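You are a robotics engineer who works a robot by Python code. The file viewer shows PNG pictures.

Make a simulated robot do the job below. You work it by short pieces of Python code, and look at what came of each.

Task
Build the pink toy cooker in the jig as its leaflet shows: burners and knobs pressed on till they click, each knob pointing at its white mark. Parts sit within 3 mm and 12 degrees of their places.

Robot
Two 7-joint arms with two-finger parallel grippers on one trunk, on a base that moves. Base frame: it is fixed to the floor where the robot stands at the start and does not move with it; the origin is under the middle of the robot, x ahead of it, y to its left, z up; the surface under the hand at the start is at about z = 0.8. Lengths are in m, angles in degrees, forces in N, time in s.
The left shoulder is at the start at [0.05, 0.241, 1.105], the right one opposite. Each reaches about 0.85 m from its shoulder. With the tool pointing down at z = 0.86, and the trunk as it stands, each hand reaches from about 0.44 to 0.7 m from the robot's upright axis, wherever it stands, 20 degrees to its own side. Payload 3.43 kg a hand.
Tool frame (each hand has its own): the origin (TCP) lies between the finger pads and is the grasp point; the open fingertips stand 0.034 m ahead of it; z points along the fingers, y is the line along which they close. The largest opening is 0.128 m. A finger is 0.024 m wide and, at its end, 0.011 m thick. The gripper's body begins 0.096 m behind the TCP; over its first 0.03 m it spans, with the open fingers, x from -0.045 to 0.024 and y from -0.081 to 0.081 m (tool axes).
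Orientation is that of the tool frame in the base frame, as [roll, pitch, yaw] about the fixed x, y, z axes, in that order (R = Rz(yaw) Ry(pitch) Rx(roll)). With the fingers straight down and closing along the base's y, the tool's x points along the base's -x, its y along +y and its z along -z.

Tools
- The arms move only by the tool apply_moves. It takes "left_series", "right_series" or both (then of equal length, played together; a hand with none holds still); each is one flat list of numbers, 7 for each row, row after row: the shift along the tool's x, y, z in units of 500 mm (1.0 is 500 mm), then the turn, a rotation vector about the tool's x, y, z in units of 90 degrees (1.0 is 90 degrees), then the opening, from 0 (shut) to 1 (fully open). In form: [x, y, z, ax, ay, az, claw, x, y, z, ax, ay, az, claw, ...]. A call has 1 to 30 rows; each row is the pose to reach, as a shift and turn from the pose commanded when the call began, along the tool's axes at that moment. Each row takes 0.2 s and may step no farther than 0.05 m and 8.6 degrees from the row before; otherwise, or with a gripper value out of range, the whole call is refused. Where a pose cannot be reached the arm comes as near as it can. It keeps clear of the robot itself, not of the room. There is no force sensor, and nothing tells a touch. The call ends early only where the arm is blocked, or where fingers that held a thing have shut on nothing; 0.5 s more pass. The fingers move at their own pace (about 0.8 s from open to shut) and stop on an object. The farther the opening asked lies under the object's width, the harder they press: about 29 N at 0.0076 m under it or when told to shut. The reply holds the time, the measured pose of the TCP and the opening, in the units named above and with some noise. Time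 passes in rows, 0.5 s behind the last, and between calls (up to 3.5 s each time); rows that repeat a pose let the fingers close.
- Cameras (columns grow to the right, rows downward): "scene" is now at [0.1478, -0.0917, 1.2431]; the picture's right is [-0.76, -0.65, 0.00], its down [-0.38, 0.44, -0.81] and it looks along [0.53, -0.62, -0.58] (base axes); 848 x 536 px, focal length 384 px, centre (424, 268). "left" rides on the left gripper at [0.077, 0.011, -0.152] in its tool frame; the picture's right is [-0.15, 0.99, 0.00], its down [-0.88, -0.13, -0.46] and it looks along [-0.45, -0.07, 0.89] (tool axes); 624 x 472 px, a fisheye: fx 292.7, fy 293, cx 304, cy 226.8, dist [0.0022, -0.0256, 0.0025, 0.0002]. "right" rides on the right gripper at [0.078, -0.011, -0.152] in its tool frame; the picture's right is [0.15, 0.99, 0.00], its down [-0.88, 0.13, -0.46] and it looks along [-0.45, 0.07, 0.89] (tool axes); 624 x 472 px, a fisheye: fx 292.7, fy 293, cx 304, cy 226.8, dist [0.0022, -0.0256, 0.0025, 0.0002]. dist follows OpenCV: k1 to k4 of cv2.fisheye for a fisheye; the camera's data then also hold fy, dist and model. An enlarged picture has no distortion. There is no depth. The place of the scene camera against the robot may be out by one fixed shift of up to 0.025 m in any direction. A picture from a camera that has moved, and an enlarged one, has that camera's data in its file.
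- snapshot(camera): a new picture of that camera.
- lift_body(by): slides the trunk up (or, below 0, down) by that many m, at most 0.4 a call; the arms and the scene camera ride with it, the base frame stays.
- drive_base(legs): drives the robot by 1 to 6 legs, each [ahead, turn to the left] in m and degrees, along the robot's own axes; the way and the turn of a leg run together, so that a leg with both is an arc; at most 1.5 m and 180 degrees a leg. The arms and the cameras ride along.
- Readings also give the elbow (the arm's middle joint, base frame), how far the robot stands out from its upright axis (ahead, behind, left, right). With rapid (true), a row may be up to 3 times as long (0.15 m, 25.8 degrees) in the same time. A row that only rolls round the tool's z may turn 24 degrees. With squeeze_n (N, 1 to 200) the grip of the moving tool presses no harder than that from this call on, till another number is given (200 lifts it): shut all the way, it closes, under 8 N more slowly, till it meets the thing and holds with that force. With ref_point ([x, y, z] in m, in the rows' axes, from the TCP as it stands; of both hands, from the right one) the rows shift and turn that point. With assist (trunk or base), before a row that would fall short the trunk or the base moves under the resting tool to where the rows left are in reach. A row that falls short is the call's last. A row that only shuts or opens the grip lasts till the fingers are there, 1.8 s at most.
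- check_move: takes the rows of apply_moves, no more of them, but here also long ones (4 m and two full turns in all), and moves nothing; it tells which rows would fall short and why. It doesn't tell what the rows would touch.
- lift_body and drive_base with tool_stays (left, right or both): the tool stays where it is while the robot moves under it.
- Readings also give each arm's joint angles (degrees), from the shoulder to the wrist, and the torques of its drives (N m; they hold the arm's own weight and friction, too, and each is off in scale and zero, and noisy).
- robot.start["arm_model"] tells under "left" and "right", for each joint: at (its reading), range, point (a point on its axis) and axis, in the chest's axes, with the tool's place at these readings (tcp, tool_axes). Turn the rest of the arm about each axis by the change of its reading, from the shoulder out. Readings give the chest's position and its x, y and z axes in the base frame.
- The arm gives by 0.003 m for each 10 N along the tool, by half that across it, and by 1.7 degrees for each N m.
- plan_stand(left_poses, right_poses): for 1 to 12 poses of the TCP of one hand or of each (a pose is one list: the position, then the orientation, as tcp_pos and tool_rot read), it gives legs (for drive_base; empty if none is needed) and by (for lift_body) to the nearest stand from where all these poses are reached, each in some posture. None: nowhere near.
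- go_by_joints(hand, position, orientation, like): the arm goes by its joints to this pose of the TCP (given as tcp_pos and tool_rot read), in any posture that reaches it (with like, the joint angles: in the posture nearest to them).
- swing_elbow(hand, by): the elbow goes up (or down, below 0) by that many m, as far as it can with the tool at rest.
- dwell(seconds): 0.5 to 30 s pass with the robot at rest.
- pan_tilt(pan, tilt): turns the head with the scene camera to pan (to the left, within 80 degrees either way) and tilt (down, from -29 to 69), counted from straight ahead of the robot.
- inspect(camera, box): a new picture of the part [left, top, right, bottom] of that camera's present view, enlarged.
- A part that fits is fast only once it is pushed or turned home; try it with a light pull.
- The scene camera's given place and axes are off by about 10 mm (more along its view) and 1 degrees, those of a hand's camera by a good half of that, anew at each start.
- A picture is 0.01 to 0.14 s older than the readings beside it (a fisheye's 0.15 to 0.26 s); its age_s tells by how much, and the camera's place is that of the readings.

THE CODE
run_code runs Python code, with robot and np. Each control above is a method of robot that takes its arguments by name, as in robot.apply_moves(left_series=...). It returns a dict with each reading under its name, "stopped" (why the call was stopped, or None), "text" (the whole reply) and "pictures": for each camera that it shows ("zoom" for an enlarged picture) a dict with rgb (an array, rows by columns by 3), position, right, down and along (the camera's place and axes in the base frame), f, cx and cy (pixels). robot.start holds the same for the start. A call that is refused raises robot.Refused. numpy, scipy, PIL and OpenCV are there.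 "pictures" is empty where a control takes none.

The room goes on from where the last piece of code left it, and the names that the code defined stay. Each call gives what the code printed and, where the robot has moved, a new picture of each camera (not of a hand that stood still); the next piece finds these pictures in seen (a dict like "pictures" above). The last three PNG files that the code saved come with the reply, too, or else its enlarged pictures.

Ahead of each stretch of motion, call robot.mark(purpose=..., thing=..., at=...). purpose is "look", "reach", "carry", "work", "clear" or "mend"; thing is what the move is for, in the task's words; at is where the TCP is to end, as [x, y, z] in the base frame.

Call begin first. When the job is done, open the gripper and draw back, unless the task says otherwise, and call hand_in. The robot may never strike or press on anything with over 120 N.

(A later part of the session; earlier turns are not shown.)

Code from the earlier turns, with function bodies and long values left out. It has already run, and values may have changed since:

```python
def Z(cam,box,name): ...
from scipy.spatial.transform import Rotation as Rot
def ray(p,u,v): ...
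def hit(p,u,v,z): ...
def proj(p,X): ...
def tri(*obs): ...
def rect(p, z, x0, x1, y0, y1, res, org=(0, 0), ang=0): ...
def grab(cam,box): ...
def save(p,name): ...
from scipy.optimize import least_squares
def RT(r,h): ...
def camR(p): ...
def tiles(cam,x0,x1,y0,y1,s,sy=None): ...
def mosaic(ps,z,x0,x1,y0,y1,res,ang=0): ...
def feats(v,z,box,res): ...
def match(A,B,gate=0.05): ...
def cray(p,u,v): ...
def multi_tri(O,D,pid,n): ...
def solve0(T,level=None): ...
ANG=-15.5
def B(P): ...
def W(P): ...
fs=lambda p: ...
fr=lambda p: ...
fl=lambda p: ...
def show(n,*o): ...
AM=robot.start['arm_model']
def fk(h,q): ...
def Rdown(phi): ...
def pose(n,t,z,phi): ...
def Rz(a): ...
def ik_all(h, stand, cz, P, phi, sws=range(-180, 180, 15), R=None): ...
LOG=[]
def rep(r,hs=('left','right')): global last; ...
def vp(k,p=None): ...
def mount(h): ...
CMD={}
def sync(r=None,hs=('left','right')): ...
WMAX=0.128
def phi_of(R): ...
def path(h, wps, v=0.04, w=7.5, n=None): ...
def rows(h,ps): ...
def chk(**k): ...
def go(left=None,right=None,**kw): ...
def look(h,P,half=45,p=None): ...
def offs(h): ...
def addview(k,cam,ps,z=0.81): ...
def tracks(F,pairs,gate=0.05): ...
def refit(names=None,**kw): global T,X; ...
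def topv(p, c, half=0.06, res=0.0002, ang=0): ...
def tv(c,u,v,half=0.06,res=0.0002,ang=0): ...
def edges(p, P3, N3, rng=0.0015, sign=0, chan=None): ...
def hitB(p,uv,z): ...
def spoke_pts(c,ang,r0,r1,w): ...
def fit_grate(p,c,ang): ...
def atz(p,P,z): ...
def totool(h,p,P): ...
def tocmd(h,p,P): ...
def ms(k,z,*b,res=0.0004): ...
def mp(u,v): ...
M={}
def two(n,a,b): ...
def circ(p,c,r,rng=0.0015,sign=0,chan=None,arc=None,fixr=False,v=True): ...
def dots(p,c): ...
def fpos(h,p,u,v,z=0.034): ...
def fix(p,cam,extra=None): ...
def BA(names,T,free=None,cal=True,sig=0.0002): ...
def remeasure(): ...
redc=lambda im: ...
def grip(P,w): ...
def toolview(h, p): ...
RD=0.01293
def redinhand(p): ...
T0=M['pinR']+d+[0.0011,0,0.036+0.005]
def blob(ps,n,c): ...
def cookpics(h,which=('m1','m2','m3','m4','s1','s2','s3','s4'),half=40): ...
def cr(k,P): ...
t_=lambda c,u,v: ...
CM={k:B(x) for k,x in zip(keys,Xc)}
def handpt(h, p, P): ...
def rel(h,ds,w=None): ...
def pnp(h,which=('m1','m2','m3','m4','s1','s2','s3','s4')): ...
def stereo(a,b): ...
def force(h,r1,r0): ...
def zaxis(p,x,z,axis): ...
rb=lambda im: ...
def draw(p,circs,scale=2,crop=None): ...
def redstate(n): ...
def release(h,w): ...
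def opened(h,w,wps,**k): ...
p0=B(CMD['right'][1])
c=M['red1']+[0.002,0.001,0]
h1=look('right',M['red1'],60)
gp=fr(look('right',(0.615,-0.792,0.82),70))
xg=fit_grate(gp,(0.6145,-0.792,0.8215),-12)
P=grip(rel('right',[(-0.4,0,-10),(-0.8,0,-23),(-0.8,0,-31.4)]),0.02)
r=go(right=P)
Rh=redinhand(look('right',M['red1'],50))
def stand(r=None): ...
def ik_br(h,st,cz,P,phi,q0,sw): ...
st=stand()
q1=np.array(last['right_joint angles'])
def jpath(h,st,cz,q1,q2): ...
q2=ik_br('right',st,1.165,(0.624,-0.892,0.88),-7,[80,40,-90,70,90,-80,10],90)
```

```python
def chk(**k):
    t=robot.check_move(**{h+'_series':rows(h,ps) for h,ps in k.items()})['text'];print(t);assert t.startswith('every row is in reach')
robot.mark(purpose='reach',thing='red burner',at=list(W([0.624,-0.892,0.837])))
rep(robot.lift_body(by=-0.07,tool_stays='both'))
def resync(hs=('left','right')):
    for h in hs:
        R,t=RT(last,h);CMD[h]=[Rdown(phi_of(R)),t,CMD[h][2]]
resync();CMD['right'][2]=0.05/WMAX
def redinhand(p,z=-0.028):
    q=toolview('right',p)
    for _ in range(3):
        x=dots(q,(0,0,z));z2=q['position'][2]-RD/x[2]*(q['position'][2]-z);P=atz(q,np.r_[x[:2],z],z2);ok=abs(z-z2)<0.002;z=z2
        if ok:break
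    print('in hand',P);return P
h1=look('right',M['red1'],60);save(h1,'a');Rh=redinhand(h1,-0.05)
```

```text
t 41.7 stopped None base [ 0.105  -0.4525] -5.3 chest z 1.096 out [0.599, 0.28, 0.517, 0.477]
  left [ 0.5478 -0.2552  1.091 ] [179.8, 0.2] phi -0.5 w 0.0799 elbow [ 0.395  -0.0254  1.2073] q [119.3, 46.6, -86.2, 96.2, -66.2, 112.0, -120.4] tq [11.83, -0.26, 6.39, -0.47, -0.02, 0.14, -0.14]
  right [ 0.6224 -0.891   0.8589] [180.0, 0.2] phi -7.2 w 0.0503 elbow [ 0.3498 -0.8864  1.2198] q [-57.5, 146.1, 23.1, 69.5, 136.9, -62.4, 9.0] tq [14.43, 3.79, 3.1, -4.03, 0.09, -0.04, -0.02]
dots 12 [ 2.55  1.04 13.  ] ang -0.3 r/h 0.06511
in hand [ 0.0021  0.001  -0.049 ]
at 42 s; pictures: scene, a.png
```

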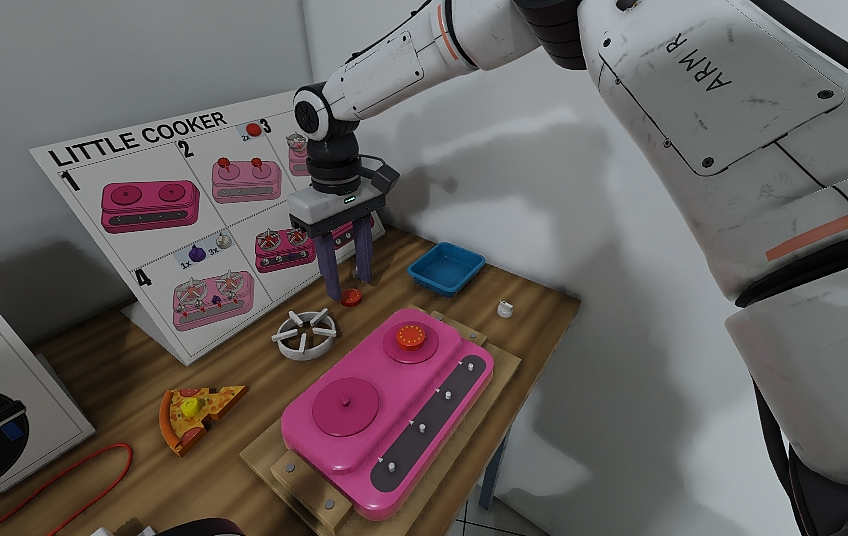

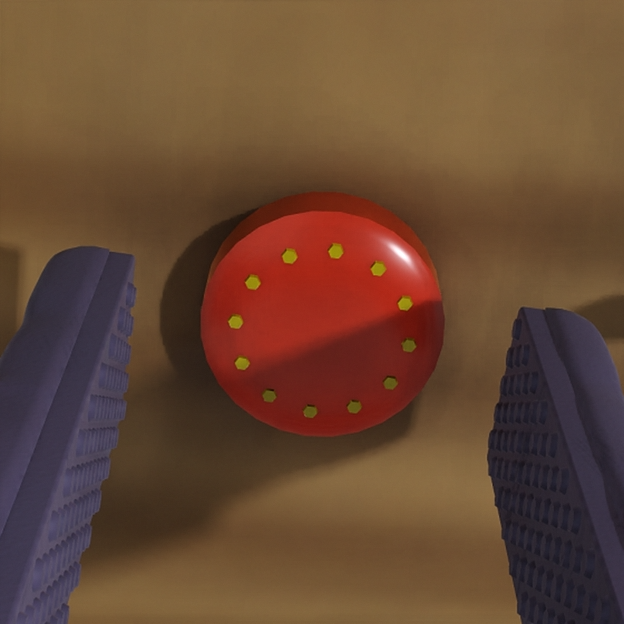

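```python
P=grip(rel('right',[(1.6,0.5,-10),(2.4,0.7,-22)]),0.02);chk(right=P)
robot.mark(purpose='reach',thing='red burner',at=list(P[-1][1]))
r=go(right=P);Rh=redinhand(look('right',M['red1'],50))
assert r['stopped'] is None and 0.031<r['right_gripper_width']<0.038 and np.linalg.norm(Rh-[0,0,-0.027])<0.003
T0=np.r_[CM['pinL'][:2],0.9]+[0.0005-Rh[0],0.001,0];p0=B(CMD['right'][1])
P=path('right',[(p0[0],p0[1],0.875,-7.2),(0.555,-0.82,0.935,-4),(T0[0],T0[1],T0[2]+0.015,-1.2),(*T0,-1.2)],v=0.035);chk(right=P)
robot.mark(purpose='carry',thing='red burner',at=list(P[-1][1]))
r=go(right=P);FREE=LOG[-1];D,H,s=redstate('L')
```

```text
every row is in reach
t 43.2 stopped None base [ 0.105  -0.4525] -5.3 chest z 1.0947 out [0.602, 0.28, 0.517, 0.483]
  right [ 0.6244 -0.8914  0.835 ] [180.0, 0.1] phi -7.2 w 0.0345 elbow [ 0.3547 -0.8911  1.1999] q [-61.9, 144.7, 27.1, 68.2, 133.1, -61.8, 10.5] tq [14.95, 3.12, 3.45, -3.65, 0.03, -0.05, 0.01]
  meas-cmd mm [-0.4 -1.2 -1.9] deg [-0.  -0.1 -0. ]
dots 12 [-0.24  0.08 13.06] ang -0.3 r/h 0.07353
in hand [-0.001  -0.     -0.0262]
every row is in reach
t 45.8 stopped None base [ 0.105  -0.4525] -5.3 chest z 1.0942 out [0.468, 0.28, 0.517, 0.52]
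  right [ 0.4643 -0.7218  0.8977] [-180.0, 0.0] phi -1.6 w 0.0345 elbow [ 0.275  -0.9199  1.2619] q [-40.4, 136.0, 37.9, 121.6, 114.2, -63.4, 52.2] tq [10.24, 2.89, 4.08, -2.55, -0.1, 0.13, -0.05]
  meas-cmd mm [ 0.3 -0.7 -2.3] deg [0.  0.  0.4]
pnp right {'m2': 0.07, 'm3': 0.01, 'm4': 0.09, 's1': 0.02, 's2': 0.04, 's3': 0.05, 's4': 0.01} [ 0.3  2.1 -5.9 -2.  -4.7 -0.2]
dots 12 [-0.25  0.08 13.05] ang -0.2 r/h 0.07347
in hand [-0.001  -0.     -0.0264]
dots centre [ 0.4628 -0.7218  0.8778] pin [ 0.4624 -0.7221  0.8584] tcp [ 0.4637 -0.7217  0.9042] cmd [ 0.4639 -0.7211  0.9   ]
pnp scene {'m1': 0.16, 'm2': 0.04, 'm3': 0.05, 'm4': 0.04, 's1': 0.07, 's2': 0.18, 's3': 0.03, 's4': 0.02} [-0.1 -0.7  0.  -1.5  0.5  0.4]
bottom at 0.8675 [ 463.44 -722.61   17.9 ] on axis [ 462.51 -721.91  869.05]
bottom at 0.8675 [ 462.24 -722.1    17.9 ] on axis [ 462.4  -722.09  867.12]
at 46 s; pictures: scene, right, a.png, b.png
```

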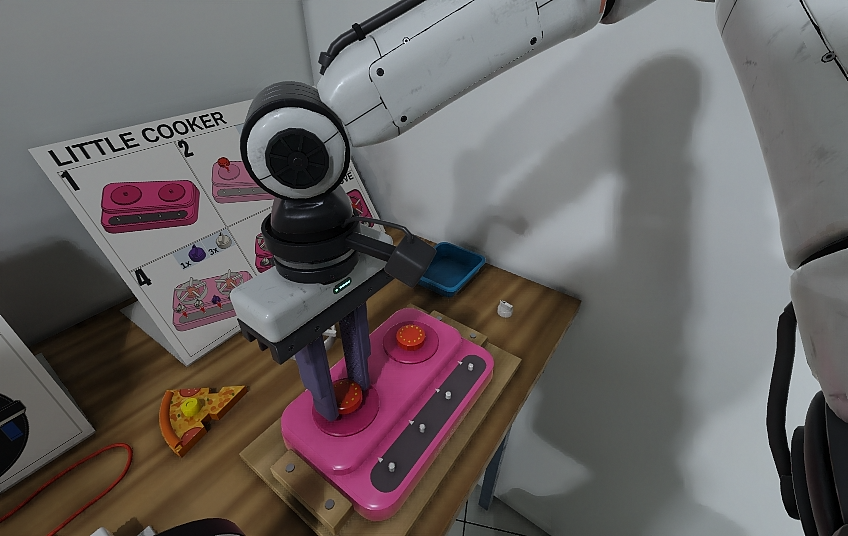

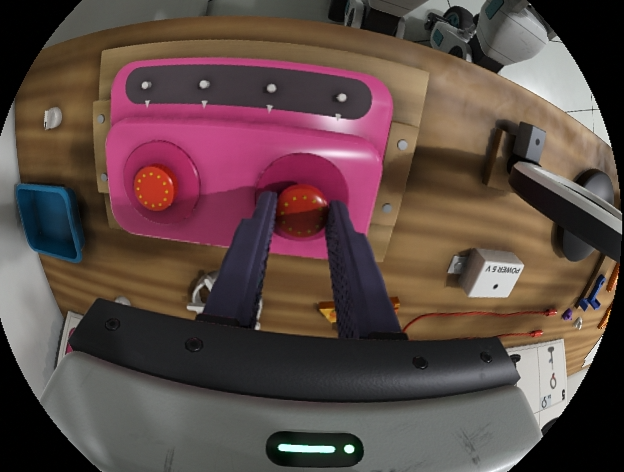

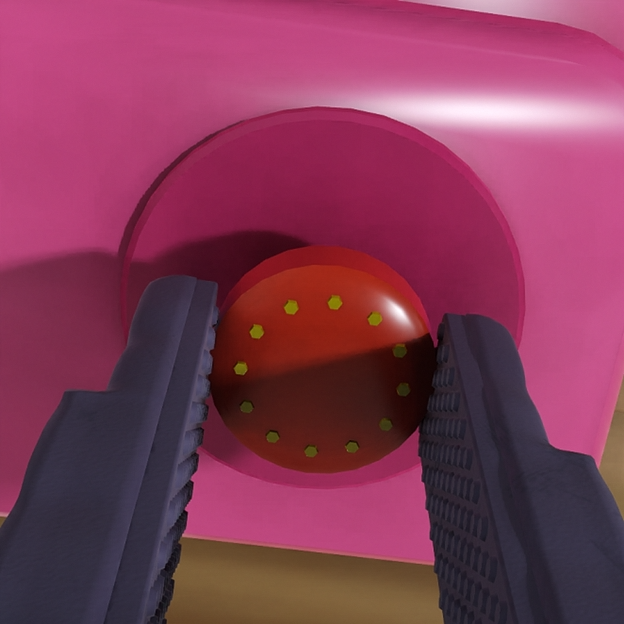

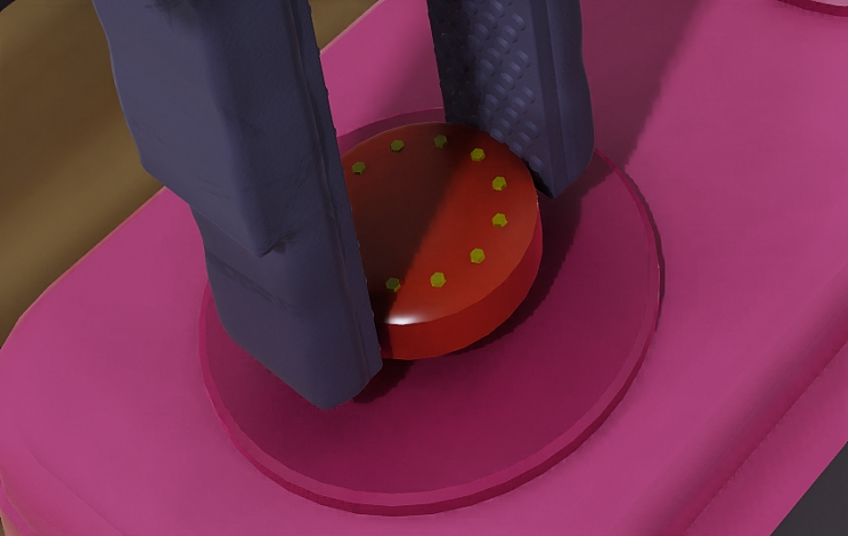

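```python
print(H['age_s'],s['age_s'],seen['right']['age_s']);offs('right')
c=np.array([0.4628,-0.7218,0.878]);stereo((s,np.r_[dots(s,c)[:2],c[2]]),(H,np.r_[dots(H,c)[:2],c[2]]))
D,H,s=redstate('L');stereo((s,np.r_[dots(s,c)[:2],c[2]]),(H,np.r_[dots(H,c)[:2],c[2]]))
for r_ in LOG[-10:]:
    Rc=np.array(r_['chest axes']).T;R_,t_,_=fk('right',r_['right_joint angles']);print(r_['time'],'fk-read',(B(Rc@t_+r_['chest position']-r_['right_tcp_pos'])*1000).round(1))
```

```text
0.235 0.033 0.235
right pic-read mm (world) [ 0.2  0.8 -0.6] [ 0.02 -0.16 -0.02]
dots 9 [ 459.   -719.24   12.68] ang -1.9 r/h 0.03752
dots 12 [ 462.74 -721.84   12.93] ang -1.8 r/h 0.07371
stereo [ 464.1  -721.92  871.97] 1.33
pnp right {'m2': 0.07, 'm3': 0.01, 'm4': 0.09, 's1': 0.02, 's2': 0.04, 's3': 0.05, 's4': 0.01} [ 0.3  2.1 -5.9 -2.  -4.7 -0.2]
dots 12 [-0.25  0.08 13.05] ang -0.2 r/h 0.07347
in hand [-0.001  -0.     -0.0264]
dots centre [ 0.4628 -0.7218  0.8778] pin [ 0.4624 -0.7221  0.8584] tcp [ 0.4637 -0.7217  0.9042] cmd [ 0.4639 -0.7211  0.9   ]
pnp scene {'m1': 0.16, 'm2': 0.04, 'm3': 0.05, 'm4': 0.04, 's1': 0.07, 's2': 0.18, 's3': 0.03, 's4': 0.02} [-0.1 -0.7  0.  -1.5  0.5  0.4]
bottom at 0.8675 [ 463.45 -722.68   17.9 ] on axis [ 462.48 -721.95  869.11]
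bottom at 0.8675 [ 462.26 -722.16   17.9 ] on axis [ 462.4  -722.15  867.16]
dots 9 [ 459.   -719.24   12.67] ang -1.9 r/h 0.03751
dots 12 [ 462.74 -721.85   12.93] ang -1.8 r/h 0.07371
stereo [ 464.11 -721.92  871.96] 1.34
29.5 fk-read [-0.   0.6  1.5]
31.6 fk-read [ 1.2 -0.5  0.8]
34.3 fk-read [0.1 1.  1. ]
35.8 fk-read [-0.1  0.5  0.7]
36.7 fk-read [-0.2 -0.1  1.1]
39.4 fk-read [ 0.3 -0.4 -1.3]
40.1 fk-read [-1.1  0.3 -0.8]
41.7 fk-read [ 0.1 -0.1  1. ]
43.2 fk-read [1.1 0.1 0.3]
45.8 fk-read [1.3 1.2 0.1]
at 46 s; pictures: a.png, b.png
```

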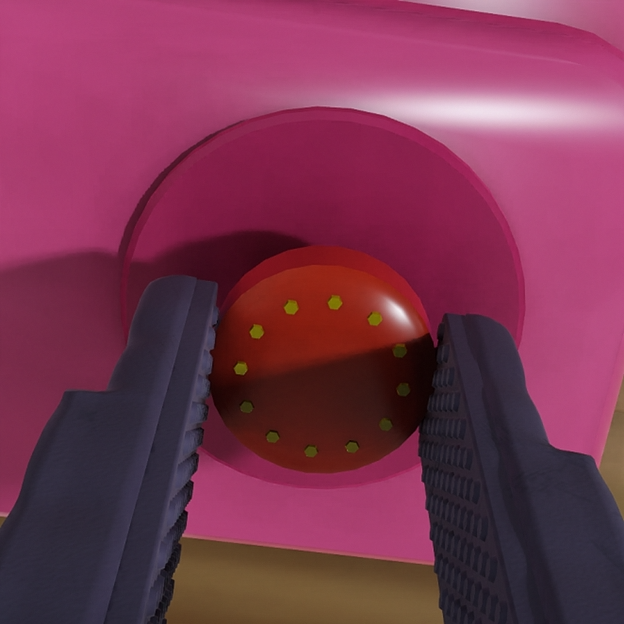

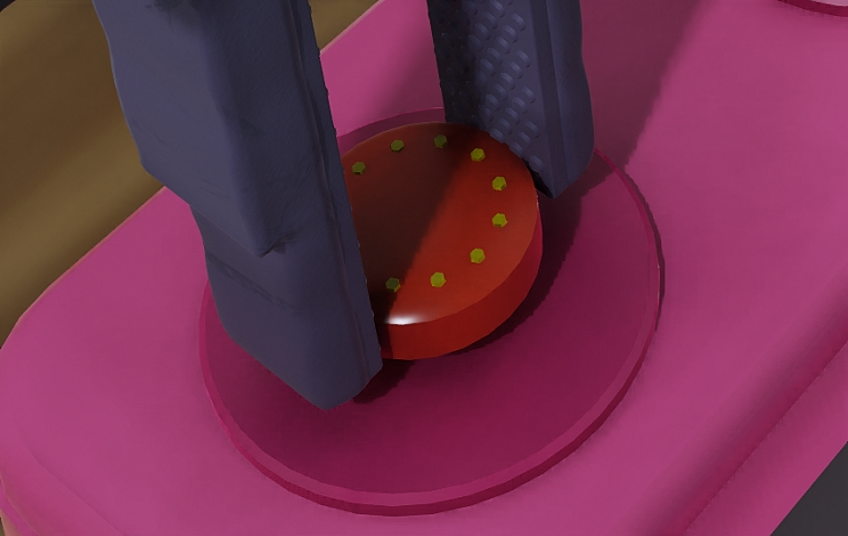

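```python
P=rel('right',[(0,0,-2),(0,0,-5),(0,0,-9),(0,0,-14),(-0.2,0,-18.7)]);chk(right=P)
robot.mark(purpose='work',thing='red burner',at=list(P[2][1]))
r=go(right=P);force('right',LOG[-1],FREE)
assert abs(r['right_tcp_pos'][2]-0.8887)<0.002
P=rel('right',[(0,0,6),(0,0,10.5),(0,0,12.2)])
r=go(right=P);force('right',LOG[-1],FREE);D,H,s=redstate('L')
```

```text
every row is in reach
t 47.0 stopped None base [ 0.1049 -0.4525] -5.3 chest z 1.0956 out [0.466, 0.28, 0.518, 0.517]
  right [ 0.4635 -0.7204  0.8903] [-179.8, 0.4] phi -1.6 w 0.0345 elbow [ 0.281  -0.9186  1.2573] q [-41.7, 136.5, 37.3, 121.6, 112.8, -62.0, 52.9] tq [1.38, 4.35, 0.21, -0.21, -0.14, 1.76, 0.04]
  meas-cmd mm [-0.2  0.6  9. ] deg [ 0.2 -0.4  0.4]
force on tool [-5.  -7.  28.9]
t 47.9 stopped None base [ 0.105  -0.4525] -5.3 chest z 1.0944 out [0.468, 0.28, 0.516, 0.518]
  right [ 0.4637 -0.7205  0.8902] [-179.8, 0.2] phi -1.5 w 0.0345 elbow [ 0.281  -0.9186  1.2573] q [-41.3, 136.5, 37.3, 121.8, 113.2, -62.2, 52.8] tq [11.82, 2.38, 5.82, -3.4, 0.0, 0.36, -0.08]
  meas-cmd mm [-0.   0.6 -3.3] deg [ 0.2 -0.2  0.3]
force on tool [-0.9 -1.1 -4.8]
pnp right {'m2': 0.06, 'm3': 0.05, 'm4': 0.07, 's1': 0.03, 's2': 0.07, 's3': 0.12, 's4': 0.0} [ 0.2 -0.1  1.5  0.3 -1.2  1.6]
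dots 12 [-0.26  0.06 13.04] ang -0.3 r/h 0.07343
in hand [-0.001  -0.     -0.0265]
dots centre [ 0.4631 -0.722   0.8625] pin [ 0.4624 -0.7221  0.8584] tcp [ 0.464  -0.7218  0.889 ] cmd [ 0.4637 -0.7211  0.8935]
pnp scene {'m1': 0.19, 'm2': 0.06, 'm3': 0.03, 'm4': 0.05, 's1': 0.06, 's2': 0.18, 's3': 0.03, 's4': 0.02} [-0.1 -0.7 -0.  -1.7  0.6  0.3]
bottom at 0.8522 [ 462.77 -722.03   17.9 ] on axis [ 462.55 -721.86  852.57]
bottom at 0.8522 [ 462.55 -722.24   17.9 ] on axis [ 462.41 -722.26  852.48]
at 48 s; pictures: scene, right, a.png, b.png
```

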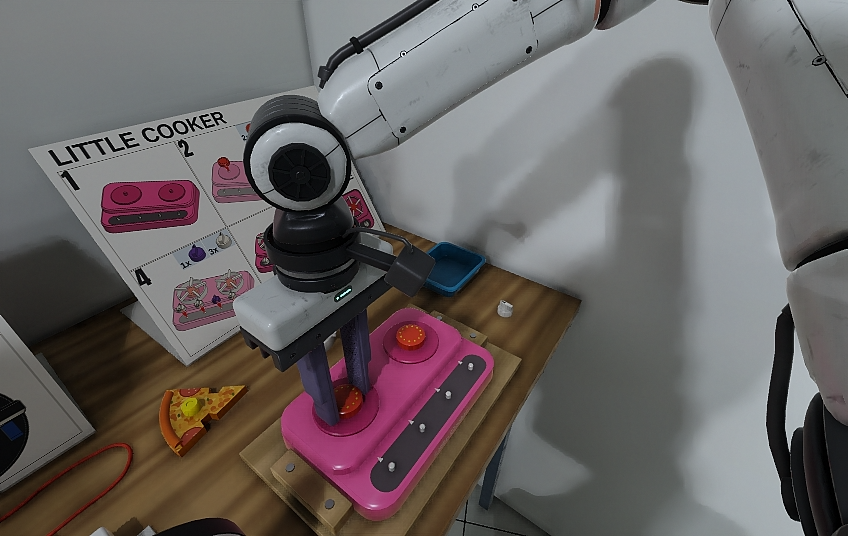

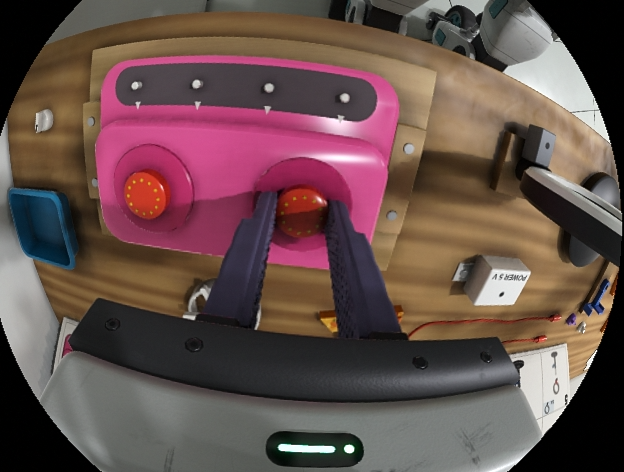

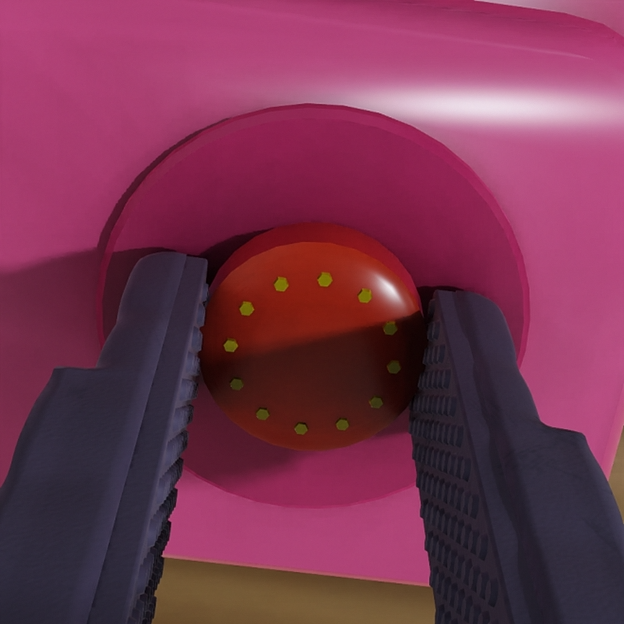

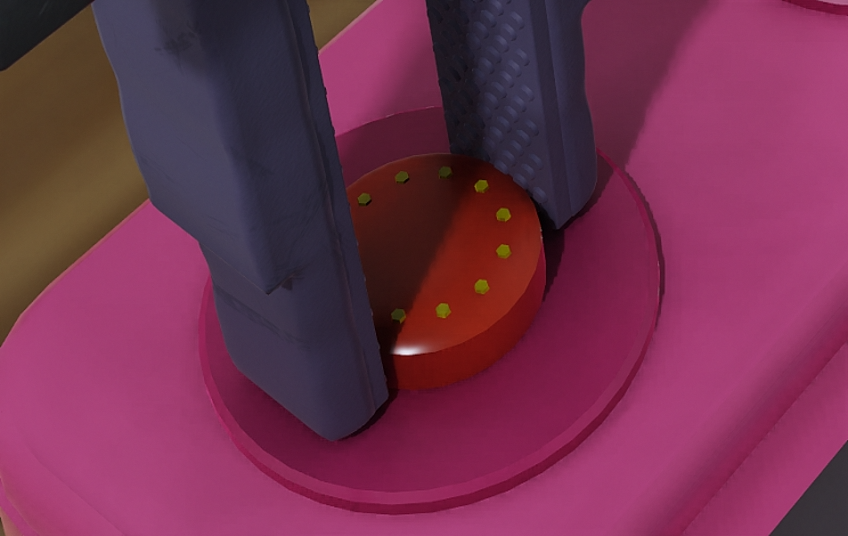

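```python
def soft(P,f=0.06):
    (R0,t0,g0),(R1,t1,g1)=P[-2],P[-1];return P[:-1]+[(R1,t1+(t0-t1)*f,g1),P[-1]]
G1=np.array([0.6145,-0.792,0.8215]);p0=B(CMD['right'][1]);c=G1+Rz(-12)@[-0.005,0,0]
P=soft(opened('right',0.046,[(p0[0],p0[1],0.915,-1.2,0.055),(0.545,-0.76,0.935,-7,0.085),(c[0],c[1],0.89,-11.8,0.1),(c[0],c[1],0.872,-11.8,0.1)],v=0.035))
chk(right=P+[(P[-1][0],P[-1][1]-[0,0,0.034],0.7)])
robot.mark(purpose='reach',thing='burner grate',at=list(W([c[0],c[1],0.839])))
r=go(right=P)
GR=0.04637
def grateinhand(h,z,c=(0.005,0)):
    p=grab(h,[215,120,400,305]);q=toolview(h,p);x=fit_grate(q,(*c,z),0);cz=q['position'][2]
    P=atz(q,np.r_[x[:2],z],cz-GR/(x[4]+x[5])*(cz-z));print('grate in hand',P,x[2].round(2));save(p,'a');return P,x[2],p
Gh,ga,p=grateinhand('right',-0.049)
```

```text
every row is in reach
t 50.9 stopped None base [ 0.105  -0.4525] -5.3 chest z 1.0947 out [0.578, 0.28, 0.517, 0.484]
  right [ 0.6094 -0.791   0.8706] [-179.9, 0.2] phi -12.2 w 0.0986 elbow [ 0.3481 -0.8903  1.219 ] q [-58.3, 144.7, 39.6, 82.9, 121.8, -66.0, 36.1] tq [14.45, 1.88, 4.48, -3.21, -0.04, -0.04, -0.05]
  meas-cmd mm [-0.3 -0.1 -1.4] deg [ 0.1 -0.2  0.4]
grate [ 4.93  1.39 -0.08 14.07 42.96  3.11] res 2.7e-05 cam [-0.0811 -0.0109  0.1496] R/h 0.23195966021629014
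grate in hand [ 0.0055  0.0015 -0.0503] -0.08
at 51 s; pictures: scene, right, a.png
```

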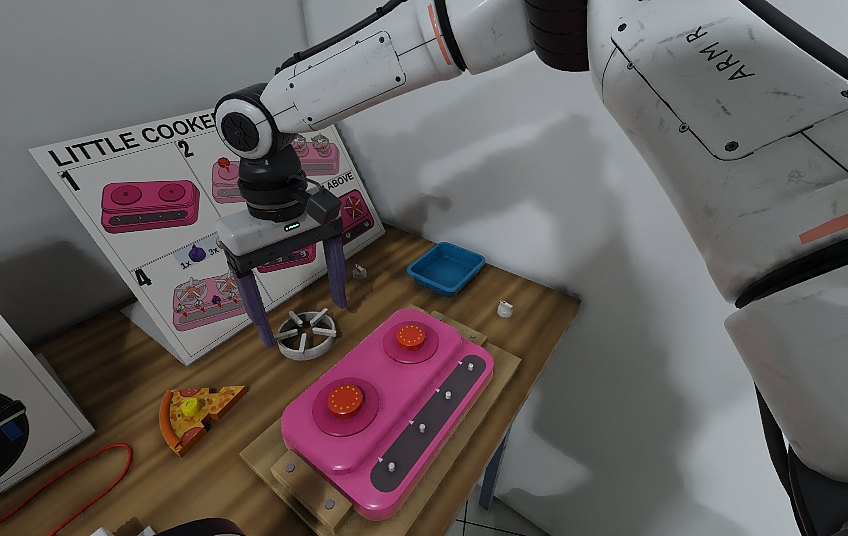

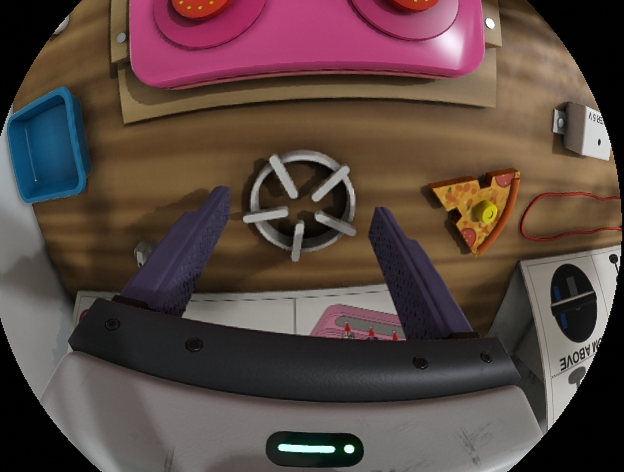

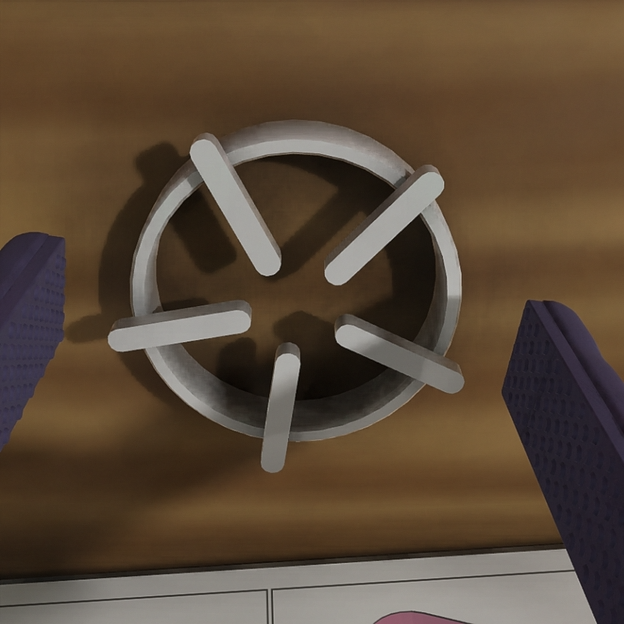

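```python
P=grip(rel('right',[(0.5,0.9,-9,0.098),(0.8,1.4,-23,0.095),(0.8,1.4,-32,0.094)]),0.064);chk(right=P)
robot.mark(purpose='reach',thing='burner grate',at=list(P[-1][1]))
r=go(right=P);Gh,ga,p=grateinhand('right',-0.0185)
assert r['stopped'] is None and 0.076<r['right_gripper_width']<0.084 and np.linalg.norm(Gh-[0.005,0,-0.0185])<0.003
T0=np.r_[CM['pinR'][:2],0.903]+[-Gh[0],0.0007,0];p0=B(CMD['right'][1])
P=soft(path('right',[(p0[0],p0[1],0.89,-11.8),(0.54,-0.812,0.945,-6),(T0[0],T0[1],T0[2]+0.022,-0.8),(*T0,-0.8)],v=0.035));chk(right=P)
robot.mark(purpose='carry',thing='burner grate',at=list(P[-1][1]))
r=go(right=P);FREE=LOG[-1]
def gratestate(h,n,z=-0.0185):
    ex=pnp(h);Gh,ga,p=grateinhand(h,z);H=fix(p,h,ex);D=handpt(h,H,Gh);print('grate centre',D,'pin',CM['pin'+n],'tcp',handpt(h,H,np.zeros(3)),'cmd',B(CMD[h][1]))
    s=fix(look('scene',M['disc'+n]+[0,0,0.01],85),'scene',pnp('scene'));save(s,'b')
    fit_grate(H,D,-1.2);x=fit_grate(s,D,-1.2);stereo((s,np.r_[x[:2],D[2]]),(H,D));return D,H,s
D,H,s=gratestate('right','R')
```

```text
every row is in reach
t 52.6 stopped None base [ 0.105  -0.4525] -5.3 chest z 1.0947 out [0.58, 0.28, 0.517, 0.481]
  right [ 0.6105 -0.791   0.84  ] [-179.9, 0.2] phi -12.1 w 0.0798 elbow [ 0.355  -0.8843  1.2032] q [-61.9, 145.4, 39.1, 82.5, 120.5, -62.4, 36.6] tq [14.56, 2.64, 4.44, -2.9, 0.02, 0.0, 0.0]
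  meas-cmd mm [ 0.1 -1.5  0. ] deg [ 0.1 -0.2  0.3]
grate [ 4.6   0.02 -0.04 14.17 43.37  3.15] res 3e-05 cam [-0.0811 -0.0109  0.1496] R/h 0.27669523147359576
grate in hand [ 0.0043 -0.     -0.018 ] -0.04
every row is in reach
t 55.0 stopped None base [ 0.105  -0.4525] -5.3 chest z 1.0946 out [0.468, 0.28, 0.517, 0.589]
  right [ 0.4556 -0.8364  0.902 ] [179.9, 0.3] phi -1.1 w 0.0798 elbow [ 0.2024 -0.9804  1.2083] q [-32.1, 116.2, 29.1, 117.2, 107.3, -75.0, 34.2] tq [8.17, 6.4, 4.93, -1.78, -0.06, 0.08, -0.02]
  meas-cmd mm [ 0.  -0.7 -1. ] deg [-0.1 -0.3  0.3]
pnp right {'m1': 0.18, 'm3': 0.03, 'm4': 0.09, 's1': 0.01, 's2': 0.1, 's3': 0.04, 's4': 0.03} [ 0.5  1.1 -3.2  0.8 -3.4  1.9]
grate [ 4.54 -0.02 -0.06 14.18 43.38  3.18] res 3e-05 cam [-0.0811 -0.0109  0.1496] R/h 0.27693797763390693
grate in hand [ 0.0042 -0.0001 -0.0178] -0.06
grate centre [ 0.4599 -0.8381  0.8867] pin [ 0.4599 -0.8364  0.8585] tcp [ 0.4557 -0.8379  0.9045] cmd [ 0.4556 -0.8357  0.903 ]
pnp scene {'m1': 0.17, 'm2': 0.05, 'm3': 0.03, 'm4': 0.04, 's1': 0.07, 's2': 0.19, 's3': 7.43, 's4': 0.07} [-0.4 -1.5  0.3 -3.3  0.9 -0.4]
grate [ 460.02 -838.05   -1.17   14.11   43.33    3.1 ] res 2.8e-05 cam [ 0.3737 -0.8466  1.0538] R/h 0.27783683156496236
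grate [ 460.9  -840.1    -1.66   12.99   43.8     1.77] res 0.000152 cam [ 0.2578 -0.5661  1.2163] R/h 0.13827129462569604
stereo [ 459.15 -838.16  888.97] 0.32
at 55 s; pictures: scene, right, a.png, b.png
```

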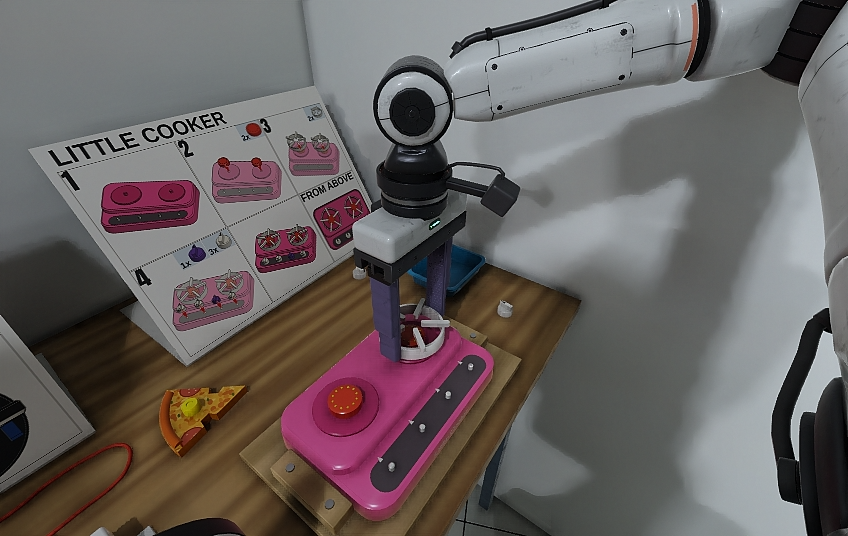

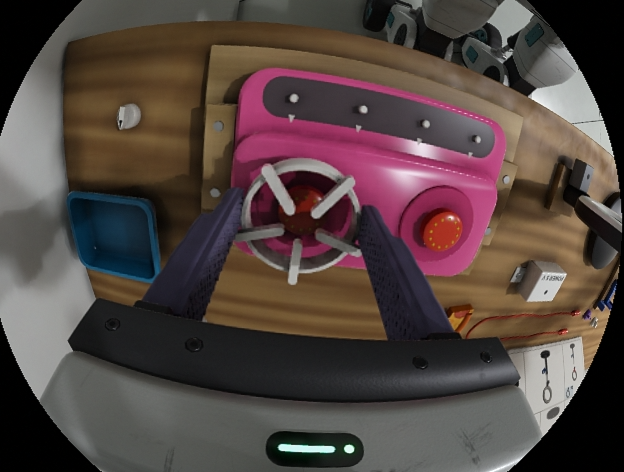

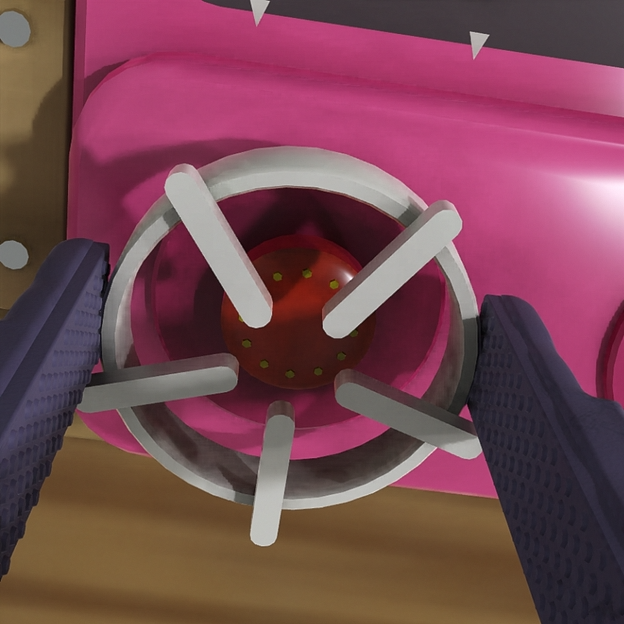

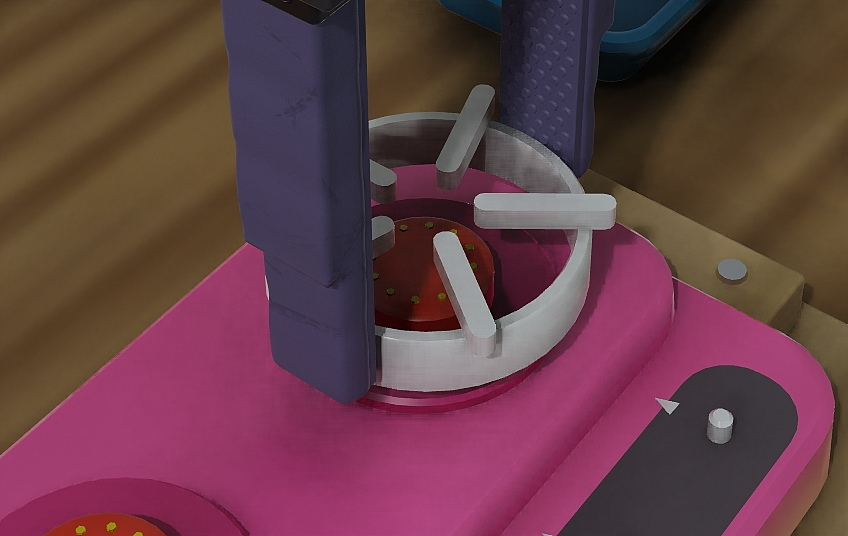

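```python
def fit_grate2(p,c,ang,rngs=(0.003,0.0015,0.0007),freez=False):
    x=np.array([c[0],c[1],ang,c[2]]);cam=B(p['position']);sh=(0.0141,0.04325,0.00312)
    for rng in rngs:
        P,N=spoke_pts(x[[0,1,3]],x[2],*sh);m=((P-cam)*N).sum(1)>0;P,N=P[m],N[m]
        uv,g=edges(p,P,N,rng,-1);uv=uv[g>0.4*np.percentile(g,80)];Dr=np.array([B(ray(p,*a)[1]) for a in uv])
        def f(x):
            E=cam+Dr*((x[3]-cam[2])/Dr[:,2:]);d=[]
            for k in range(5):
                q=(E-x[[0,1,3]])@Rz(x[2]+72*k);d.append(np.hypot(q[:,0]-np.clip(q[:,0],sh[0],sh[1]),q[:,1])-sh[2])
            return np.r_[np.min(d,0),(x[3]-c[2])*(0.01 if freez else 100)]
        s_=least_squares(f,x,loss='cauchy',f_scale=rng/8,x_scale=[1,1,1000,1]);x=s_.x
    print('grate2',(x*[1000,1000,1,1000]).round(2),'res',np.median(np.abs(s_.fun)).round(6),len(uv));return x
s=fix(look('scene',M['discR']+[0,0,0.01],85),'scene',pnp('scene',('m1','m2','m3','m4','s1','s2','s4')))
for z in(0.8835,0.885,0.8867):fit_grate2(s,(0.46,-0.838,z),-1.2)
fit_grate2(s,(0.46,-0.838,0.885),-1.2,freez=True);save(s,'b')
```

```text
pnp scene {'m1': 0.18, 'm2': 0.07, 'm3': 0.03, 'm4': 0.02, 's1': 0.05, 's2': 0.18, 's4': 0.04} [-0.1 -0.5 -0.  -1.2  0.5  0.6]
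grate2 [ 459.84 -838.48   -1.19  883.5 ] res 4.5e-05 49
grate2 [ 458.94 -837.26   -1.23  885.  ] res 6.2e-05 49
grate2 [ 457.92 -835.87   -1.24  886.7 ] res 8.5e-05 50
grate2 [ 460.64 -839.59   -1.13  882.19] res 3.3e-05 49
at 55 s; pictures: b.png
```

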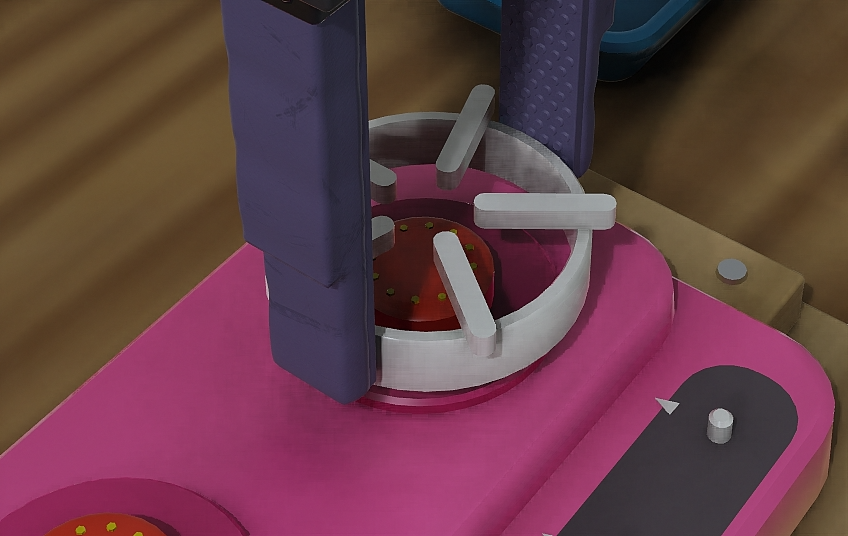

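```python
P=rel('right',[(0.2,1.7,-2),(0.2,1.7,-6),(0.2,1.7,-10),(0.2,1.7,-15),(0.1,1.7,-20)]);chk(right=P)
robot.mark(purpose='work',thing='burner grate',at=list(P[2][1]))
r=go(right=P);force('right',LOG[-1],FREE)
def gratestate(h,n,z=-0.0185,sw=('m1','m2','m3','m4','s1','s2','s4')):
    ex=pnp(h);Gh,ga,p=grateinhand(h,z);H=fix(p,h,ex);D=handpt(h,H,Gh);print('grate centre',D,'pin',CM['pin'+n],'tcp',handpt(h,H,np.zeros(3)),'cmd',B(CMD[h][1]))
    s=fix(look('scene',M['disc'+n]+[0,0,0.01],85),'scene',pnp('scene',sw));save(s,'b')
    x=fit_grate2(s,D,-1.2);stereo((s,np.r_[x[:2],D[2]]),(H,D));return D,H,s
D,H,s=gratestate('right','R')
```

```text
every row is in reach
t 56.4 stopped None base [ 0.1049 -0.4525] -5.3 chest z 1.0942 out [0.467, 0.28, 0.518, 0.587]
  right [ 0.4554 -0.8343  0.8887] [-180.0, 0.4] phi -0.9 w 0.0798 elbow [ 0.2094 -0.9777  1.2049] q [-34.2, 116.8, 28.6, 117.5, 106.0, -72.6, 34.9] tq [2.36, 4.72, 1.49, -0.76, -0.18, 1.27, 0.0]
  meas-cmd mm [-0.2 -0.4  5.7] deg [ 0.  -0.4  0.1]
force on tool [-5.2 -2.8 19.9]
pnp right {'m1': 0.21, 'm3': 0.04, 'm4': 0.05, 's2': 0.09, 's3': 0.06, 's4': 0.01} [ 1.7 -1.9  0.2  3.8 -2.5  0.6]
grate [ 4.56 -0.02 -0.07 14.19 43.33  3.18] res 3.7e-05 cam [-0.0811 -0.0109  0.1496] R/h 0.27666635916712684
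grate in hand [ 0.0043 -0.0001 -0.018 ] -0.07
grate centre [ 0.4605 -0.8356  0.8701] pin [ 0.4599 -0.8364  0.8585] tcp [ 0.4561 -0.8354  0.888 ] cmd [ 0.4557 -0.8339  0.883 ]
pnp scene {'m1': 0.19, 'm2': 0.06, 'm3': 0.04, 'm4': 0.03, 's1': 0.06, 's2': 0.19, 's4': 0.04} [-0.1 -0.5 -0.  -1.2  0.5  0.7]
grate2 [ 460.82 -836.57   -1.03  870.06] res 3.4e-05 50
stereo [ 460.06 -835.69  871.14] 0.09
at 56 s; pictures: scene, right, a.png, b.png
```

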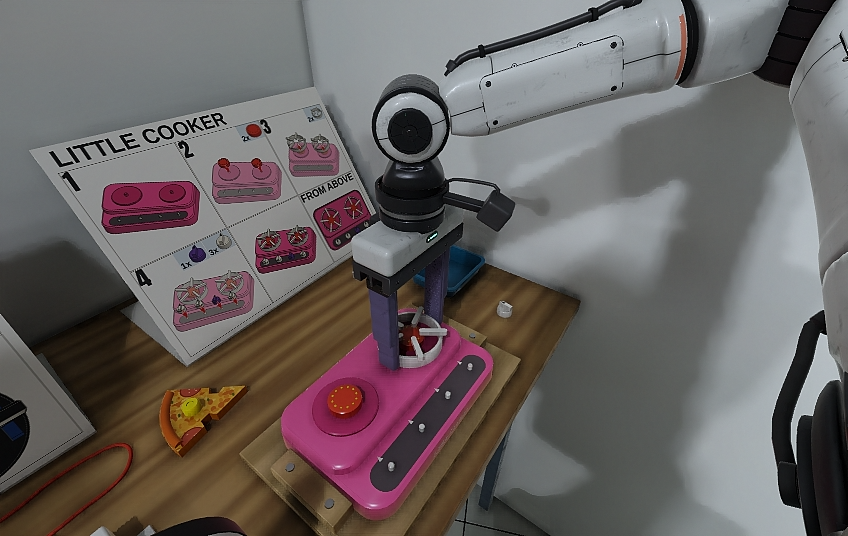

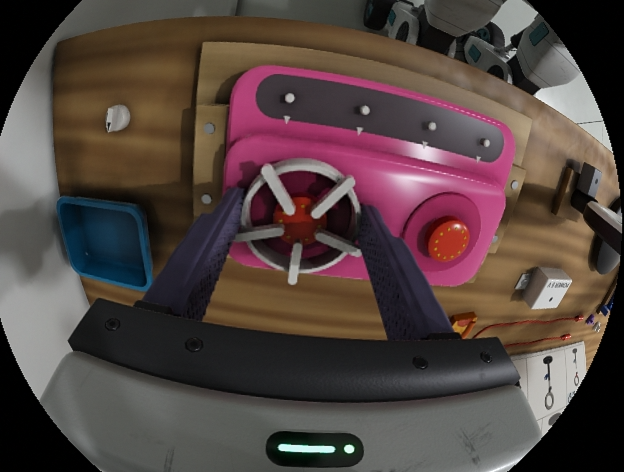

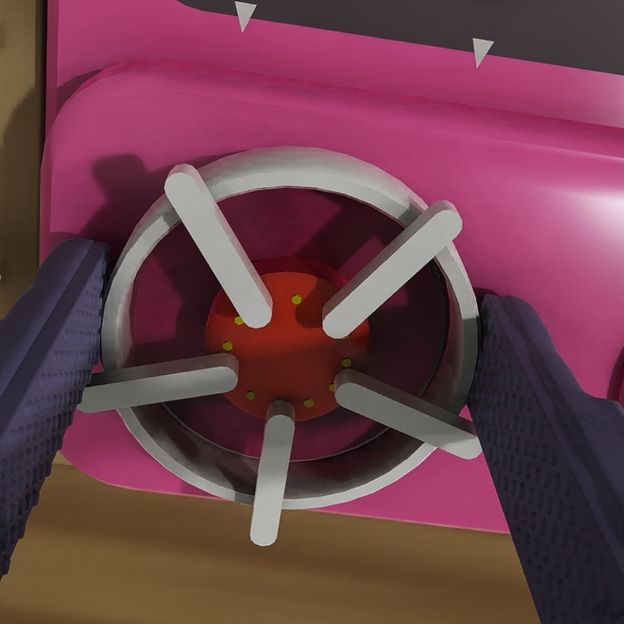

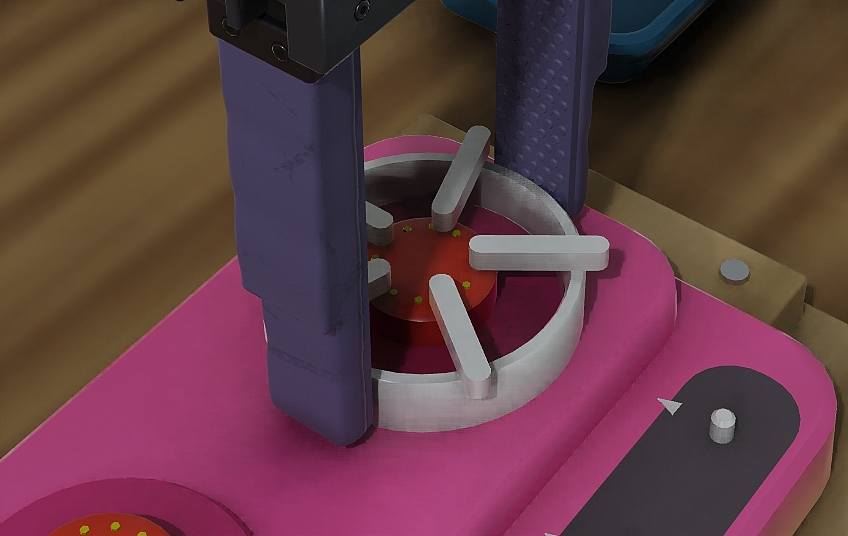

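```python
P=rel('right',[(-0.2,-0.3,-2.5),(-0.3,-0.3,-3.8),(-0.3,-0.3,2),(-0.3,-0.3,7),(-0.3,-0.3,9.0)]);chk(right=P)
robot.mark(purpose='work',thing='burner grate',at=list(P[-1][1]))
r=go(right=P);force('right',LOG[-1],FREE)
D,H,s=gratestate('right','R')
```

```text
every row is in reach
t 57.7 stopped None base [ 0.105  -0.4525] -5.3 chest z 1.0938 out [0.468, 0.28, 0.516, 0.588]
  right [ 0.455  -0.8336  0.8895] [-180.0, 0.4] phi -0.9 w 0.0798 elbow [ 0.204  -0.9782  1.2078] q [-33.4, 116.5, 28.4, 118.0, 106.0, -72.9, 35.2] tq [8.27, 6.24, 4.51, -0.76, 0.46, -0.25, -0.02]
  meas-cmd mm [-0.3  0.6 -2.5] deg [ 0.  -0.4  0.1]
force on tool [ 3.2 -0.9 -1.6]
pnp right {'m1': 0.12, 'm3': 0.02, 'm4': 0.16, 's2': 0.11, 's3': 0.06, 's4': 0.02} [ 1.4 -0.1  2.4 -0.2 -4.9 -0.2]
grate [ 4.61 -0.08 -0.17 14.19 43.21  3.26] res 7.8e-05 cam [-0.0811 -0.0109  0.1496] R/h 0.2764101484547106
grate in hand [ 0.0044 -0.0001 -0.0182] -0.17
grate centre [ 0.4606 -0.8351  0.8698] pin [ 0.4599 -0.8364  0.8585] tcp [ 0.456  -0.8348  0.888 ] cmd [ 0.4554 -0.8342  0.892 ]
pnp scene {'m1': 0.2, 'm2': 0.05, 'm3': 0.03, 'm4': 0.03, 's1': 0.06, 's2': 0.18, 's4': 0.04} [-0.2 -0.5 -0.1 -1.2  0.6  0.5]
grate2 [ 460.82 -837.19   -0.99  869.85] res 5e-05 50
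stereo [ 459.31 -835.22  872.34] 0.03
at 58 s; pictures: scene, a.png, b.png
```

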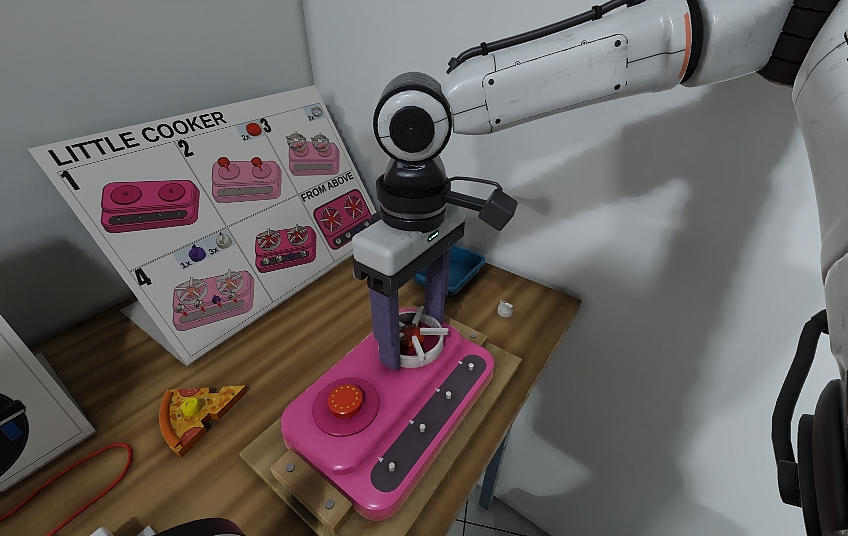

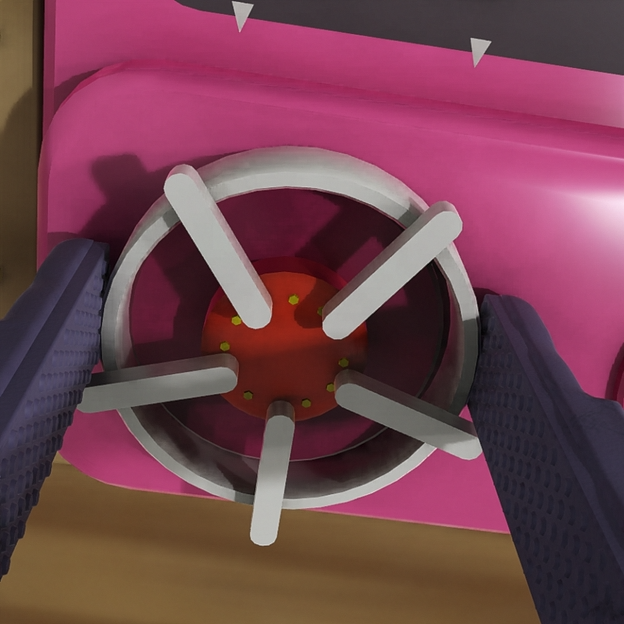

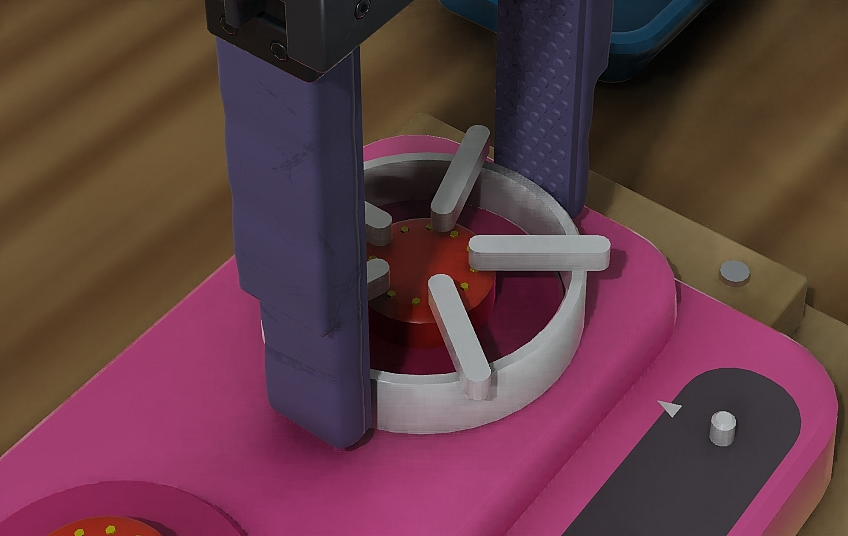

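```python
P=rel('right',[(0,-0.4,2.0)])
r=go(right=P);force('right',LOG[-1],FREE)
D,H,s=gratestate('right','R')
```

```text
t 58.2 stopped None base [ 0.1049 -0.4525] -5.3 chest z 1.0941 out [0.468, 0.28, 0.517, 0.588]
  right [ 0.4563 -0.8337  0.8921] [179.9, 0.2] phi -1.0 w 0.0798 elbow [ 0.2034 -0.9788  1.2063] q [-33.2, 116.6, 28.5, 117.7, 106.6, -73.3, 34.9] tq [8.67, 6.71, 5.08, -1.96, 0.05, -0.05, -0.04]
  meas-cmd mm [ 0.9  1.  -1.9] deg [-0.1 -0.2  0.2]
force on tool [ 0.6  0.5 -1.8]
pnp right {'m1': 0.16, 'm3': 0.01, 'm4': 0.11, 's2': 0.09, 's3': 0.04, 's4': 0.02} [ 1.1 -0.2  2.7  1.1 -3.   3.9]
grate [ 4.63 -0.07 -0.16 14.19 43.2   3.25] res 7.8e-05 cam [-0.0811 -0.0109  0.1496] R/h 0.2763293084700218
grate in hand [ 0.0045 -0.0001 -0.0182] -0.16
grate centre [ 0.4601 -0.8356  0.8722] pin [ 0.4599 -0.8364  0.8585] tcp [ 0.4555 -0.8354  0.8904] cmd [ 0.4554 -0.8347  0.894 ]
pnp scene {'m1': 0.15, 'm2': 0.07, 'm3': 0.04, 'm4': 0.01, 's1': 0.06, 's2': 0.18, 's4': 0.04} [-0.  -0.6 -0.  -1.2  0.5  0.6]
grate2 [ 460.75 -837.64   -0.97  872.18] res 4e-05 49
stereo [ 459.12 -835.73  874.51] 0.21
at 58 s; pictures: scene, a.png, b.png
```

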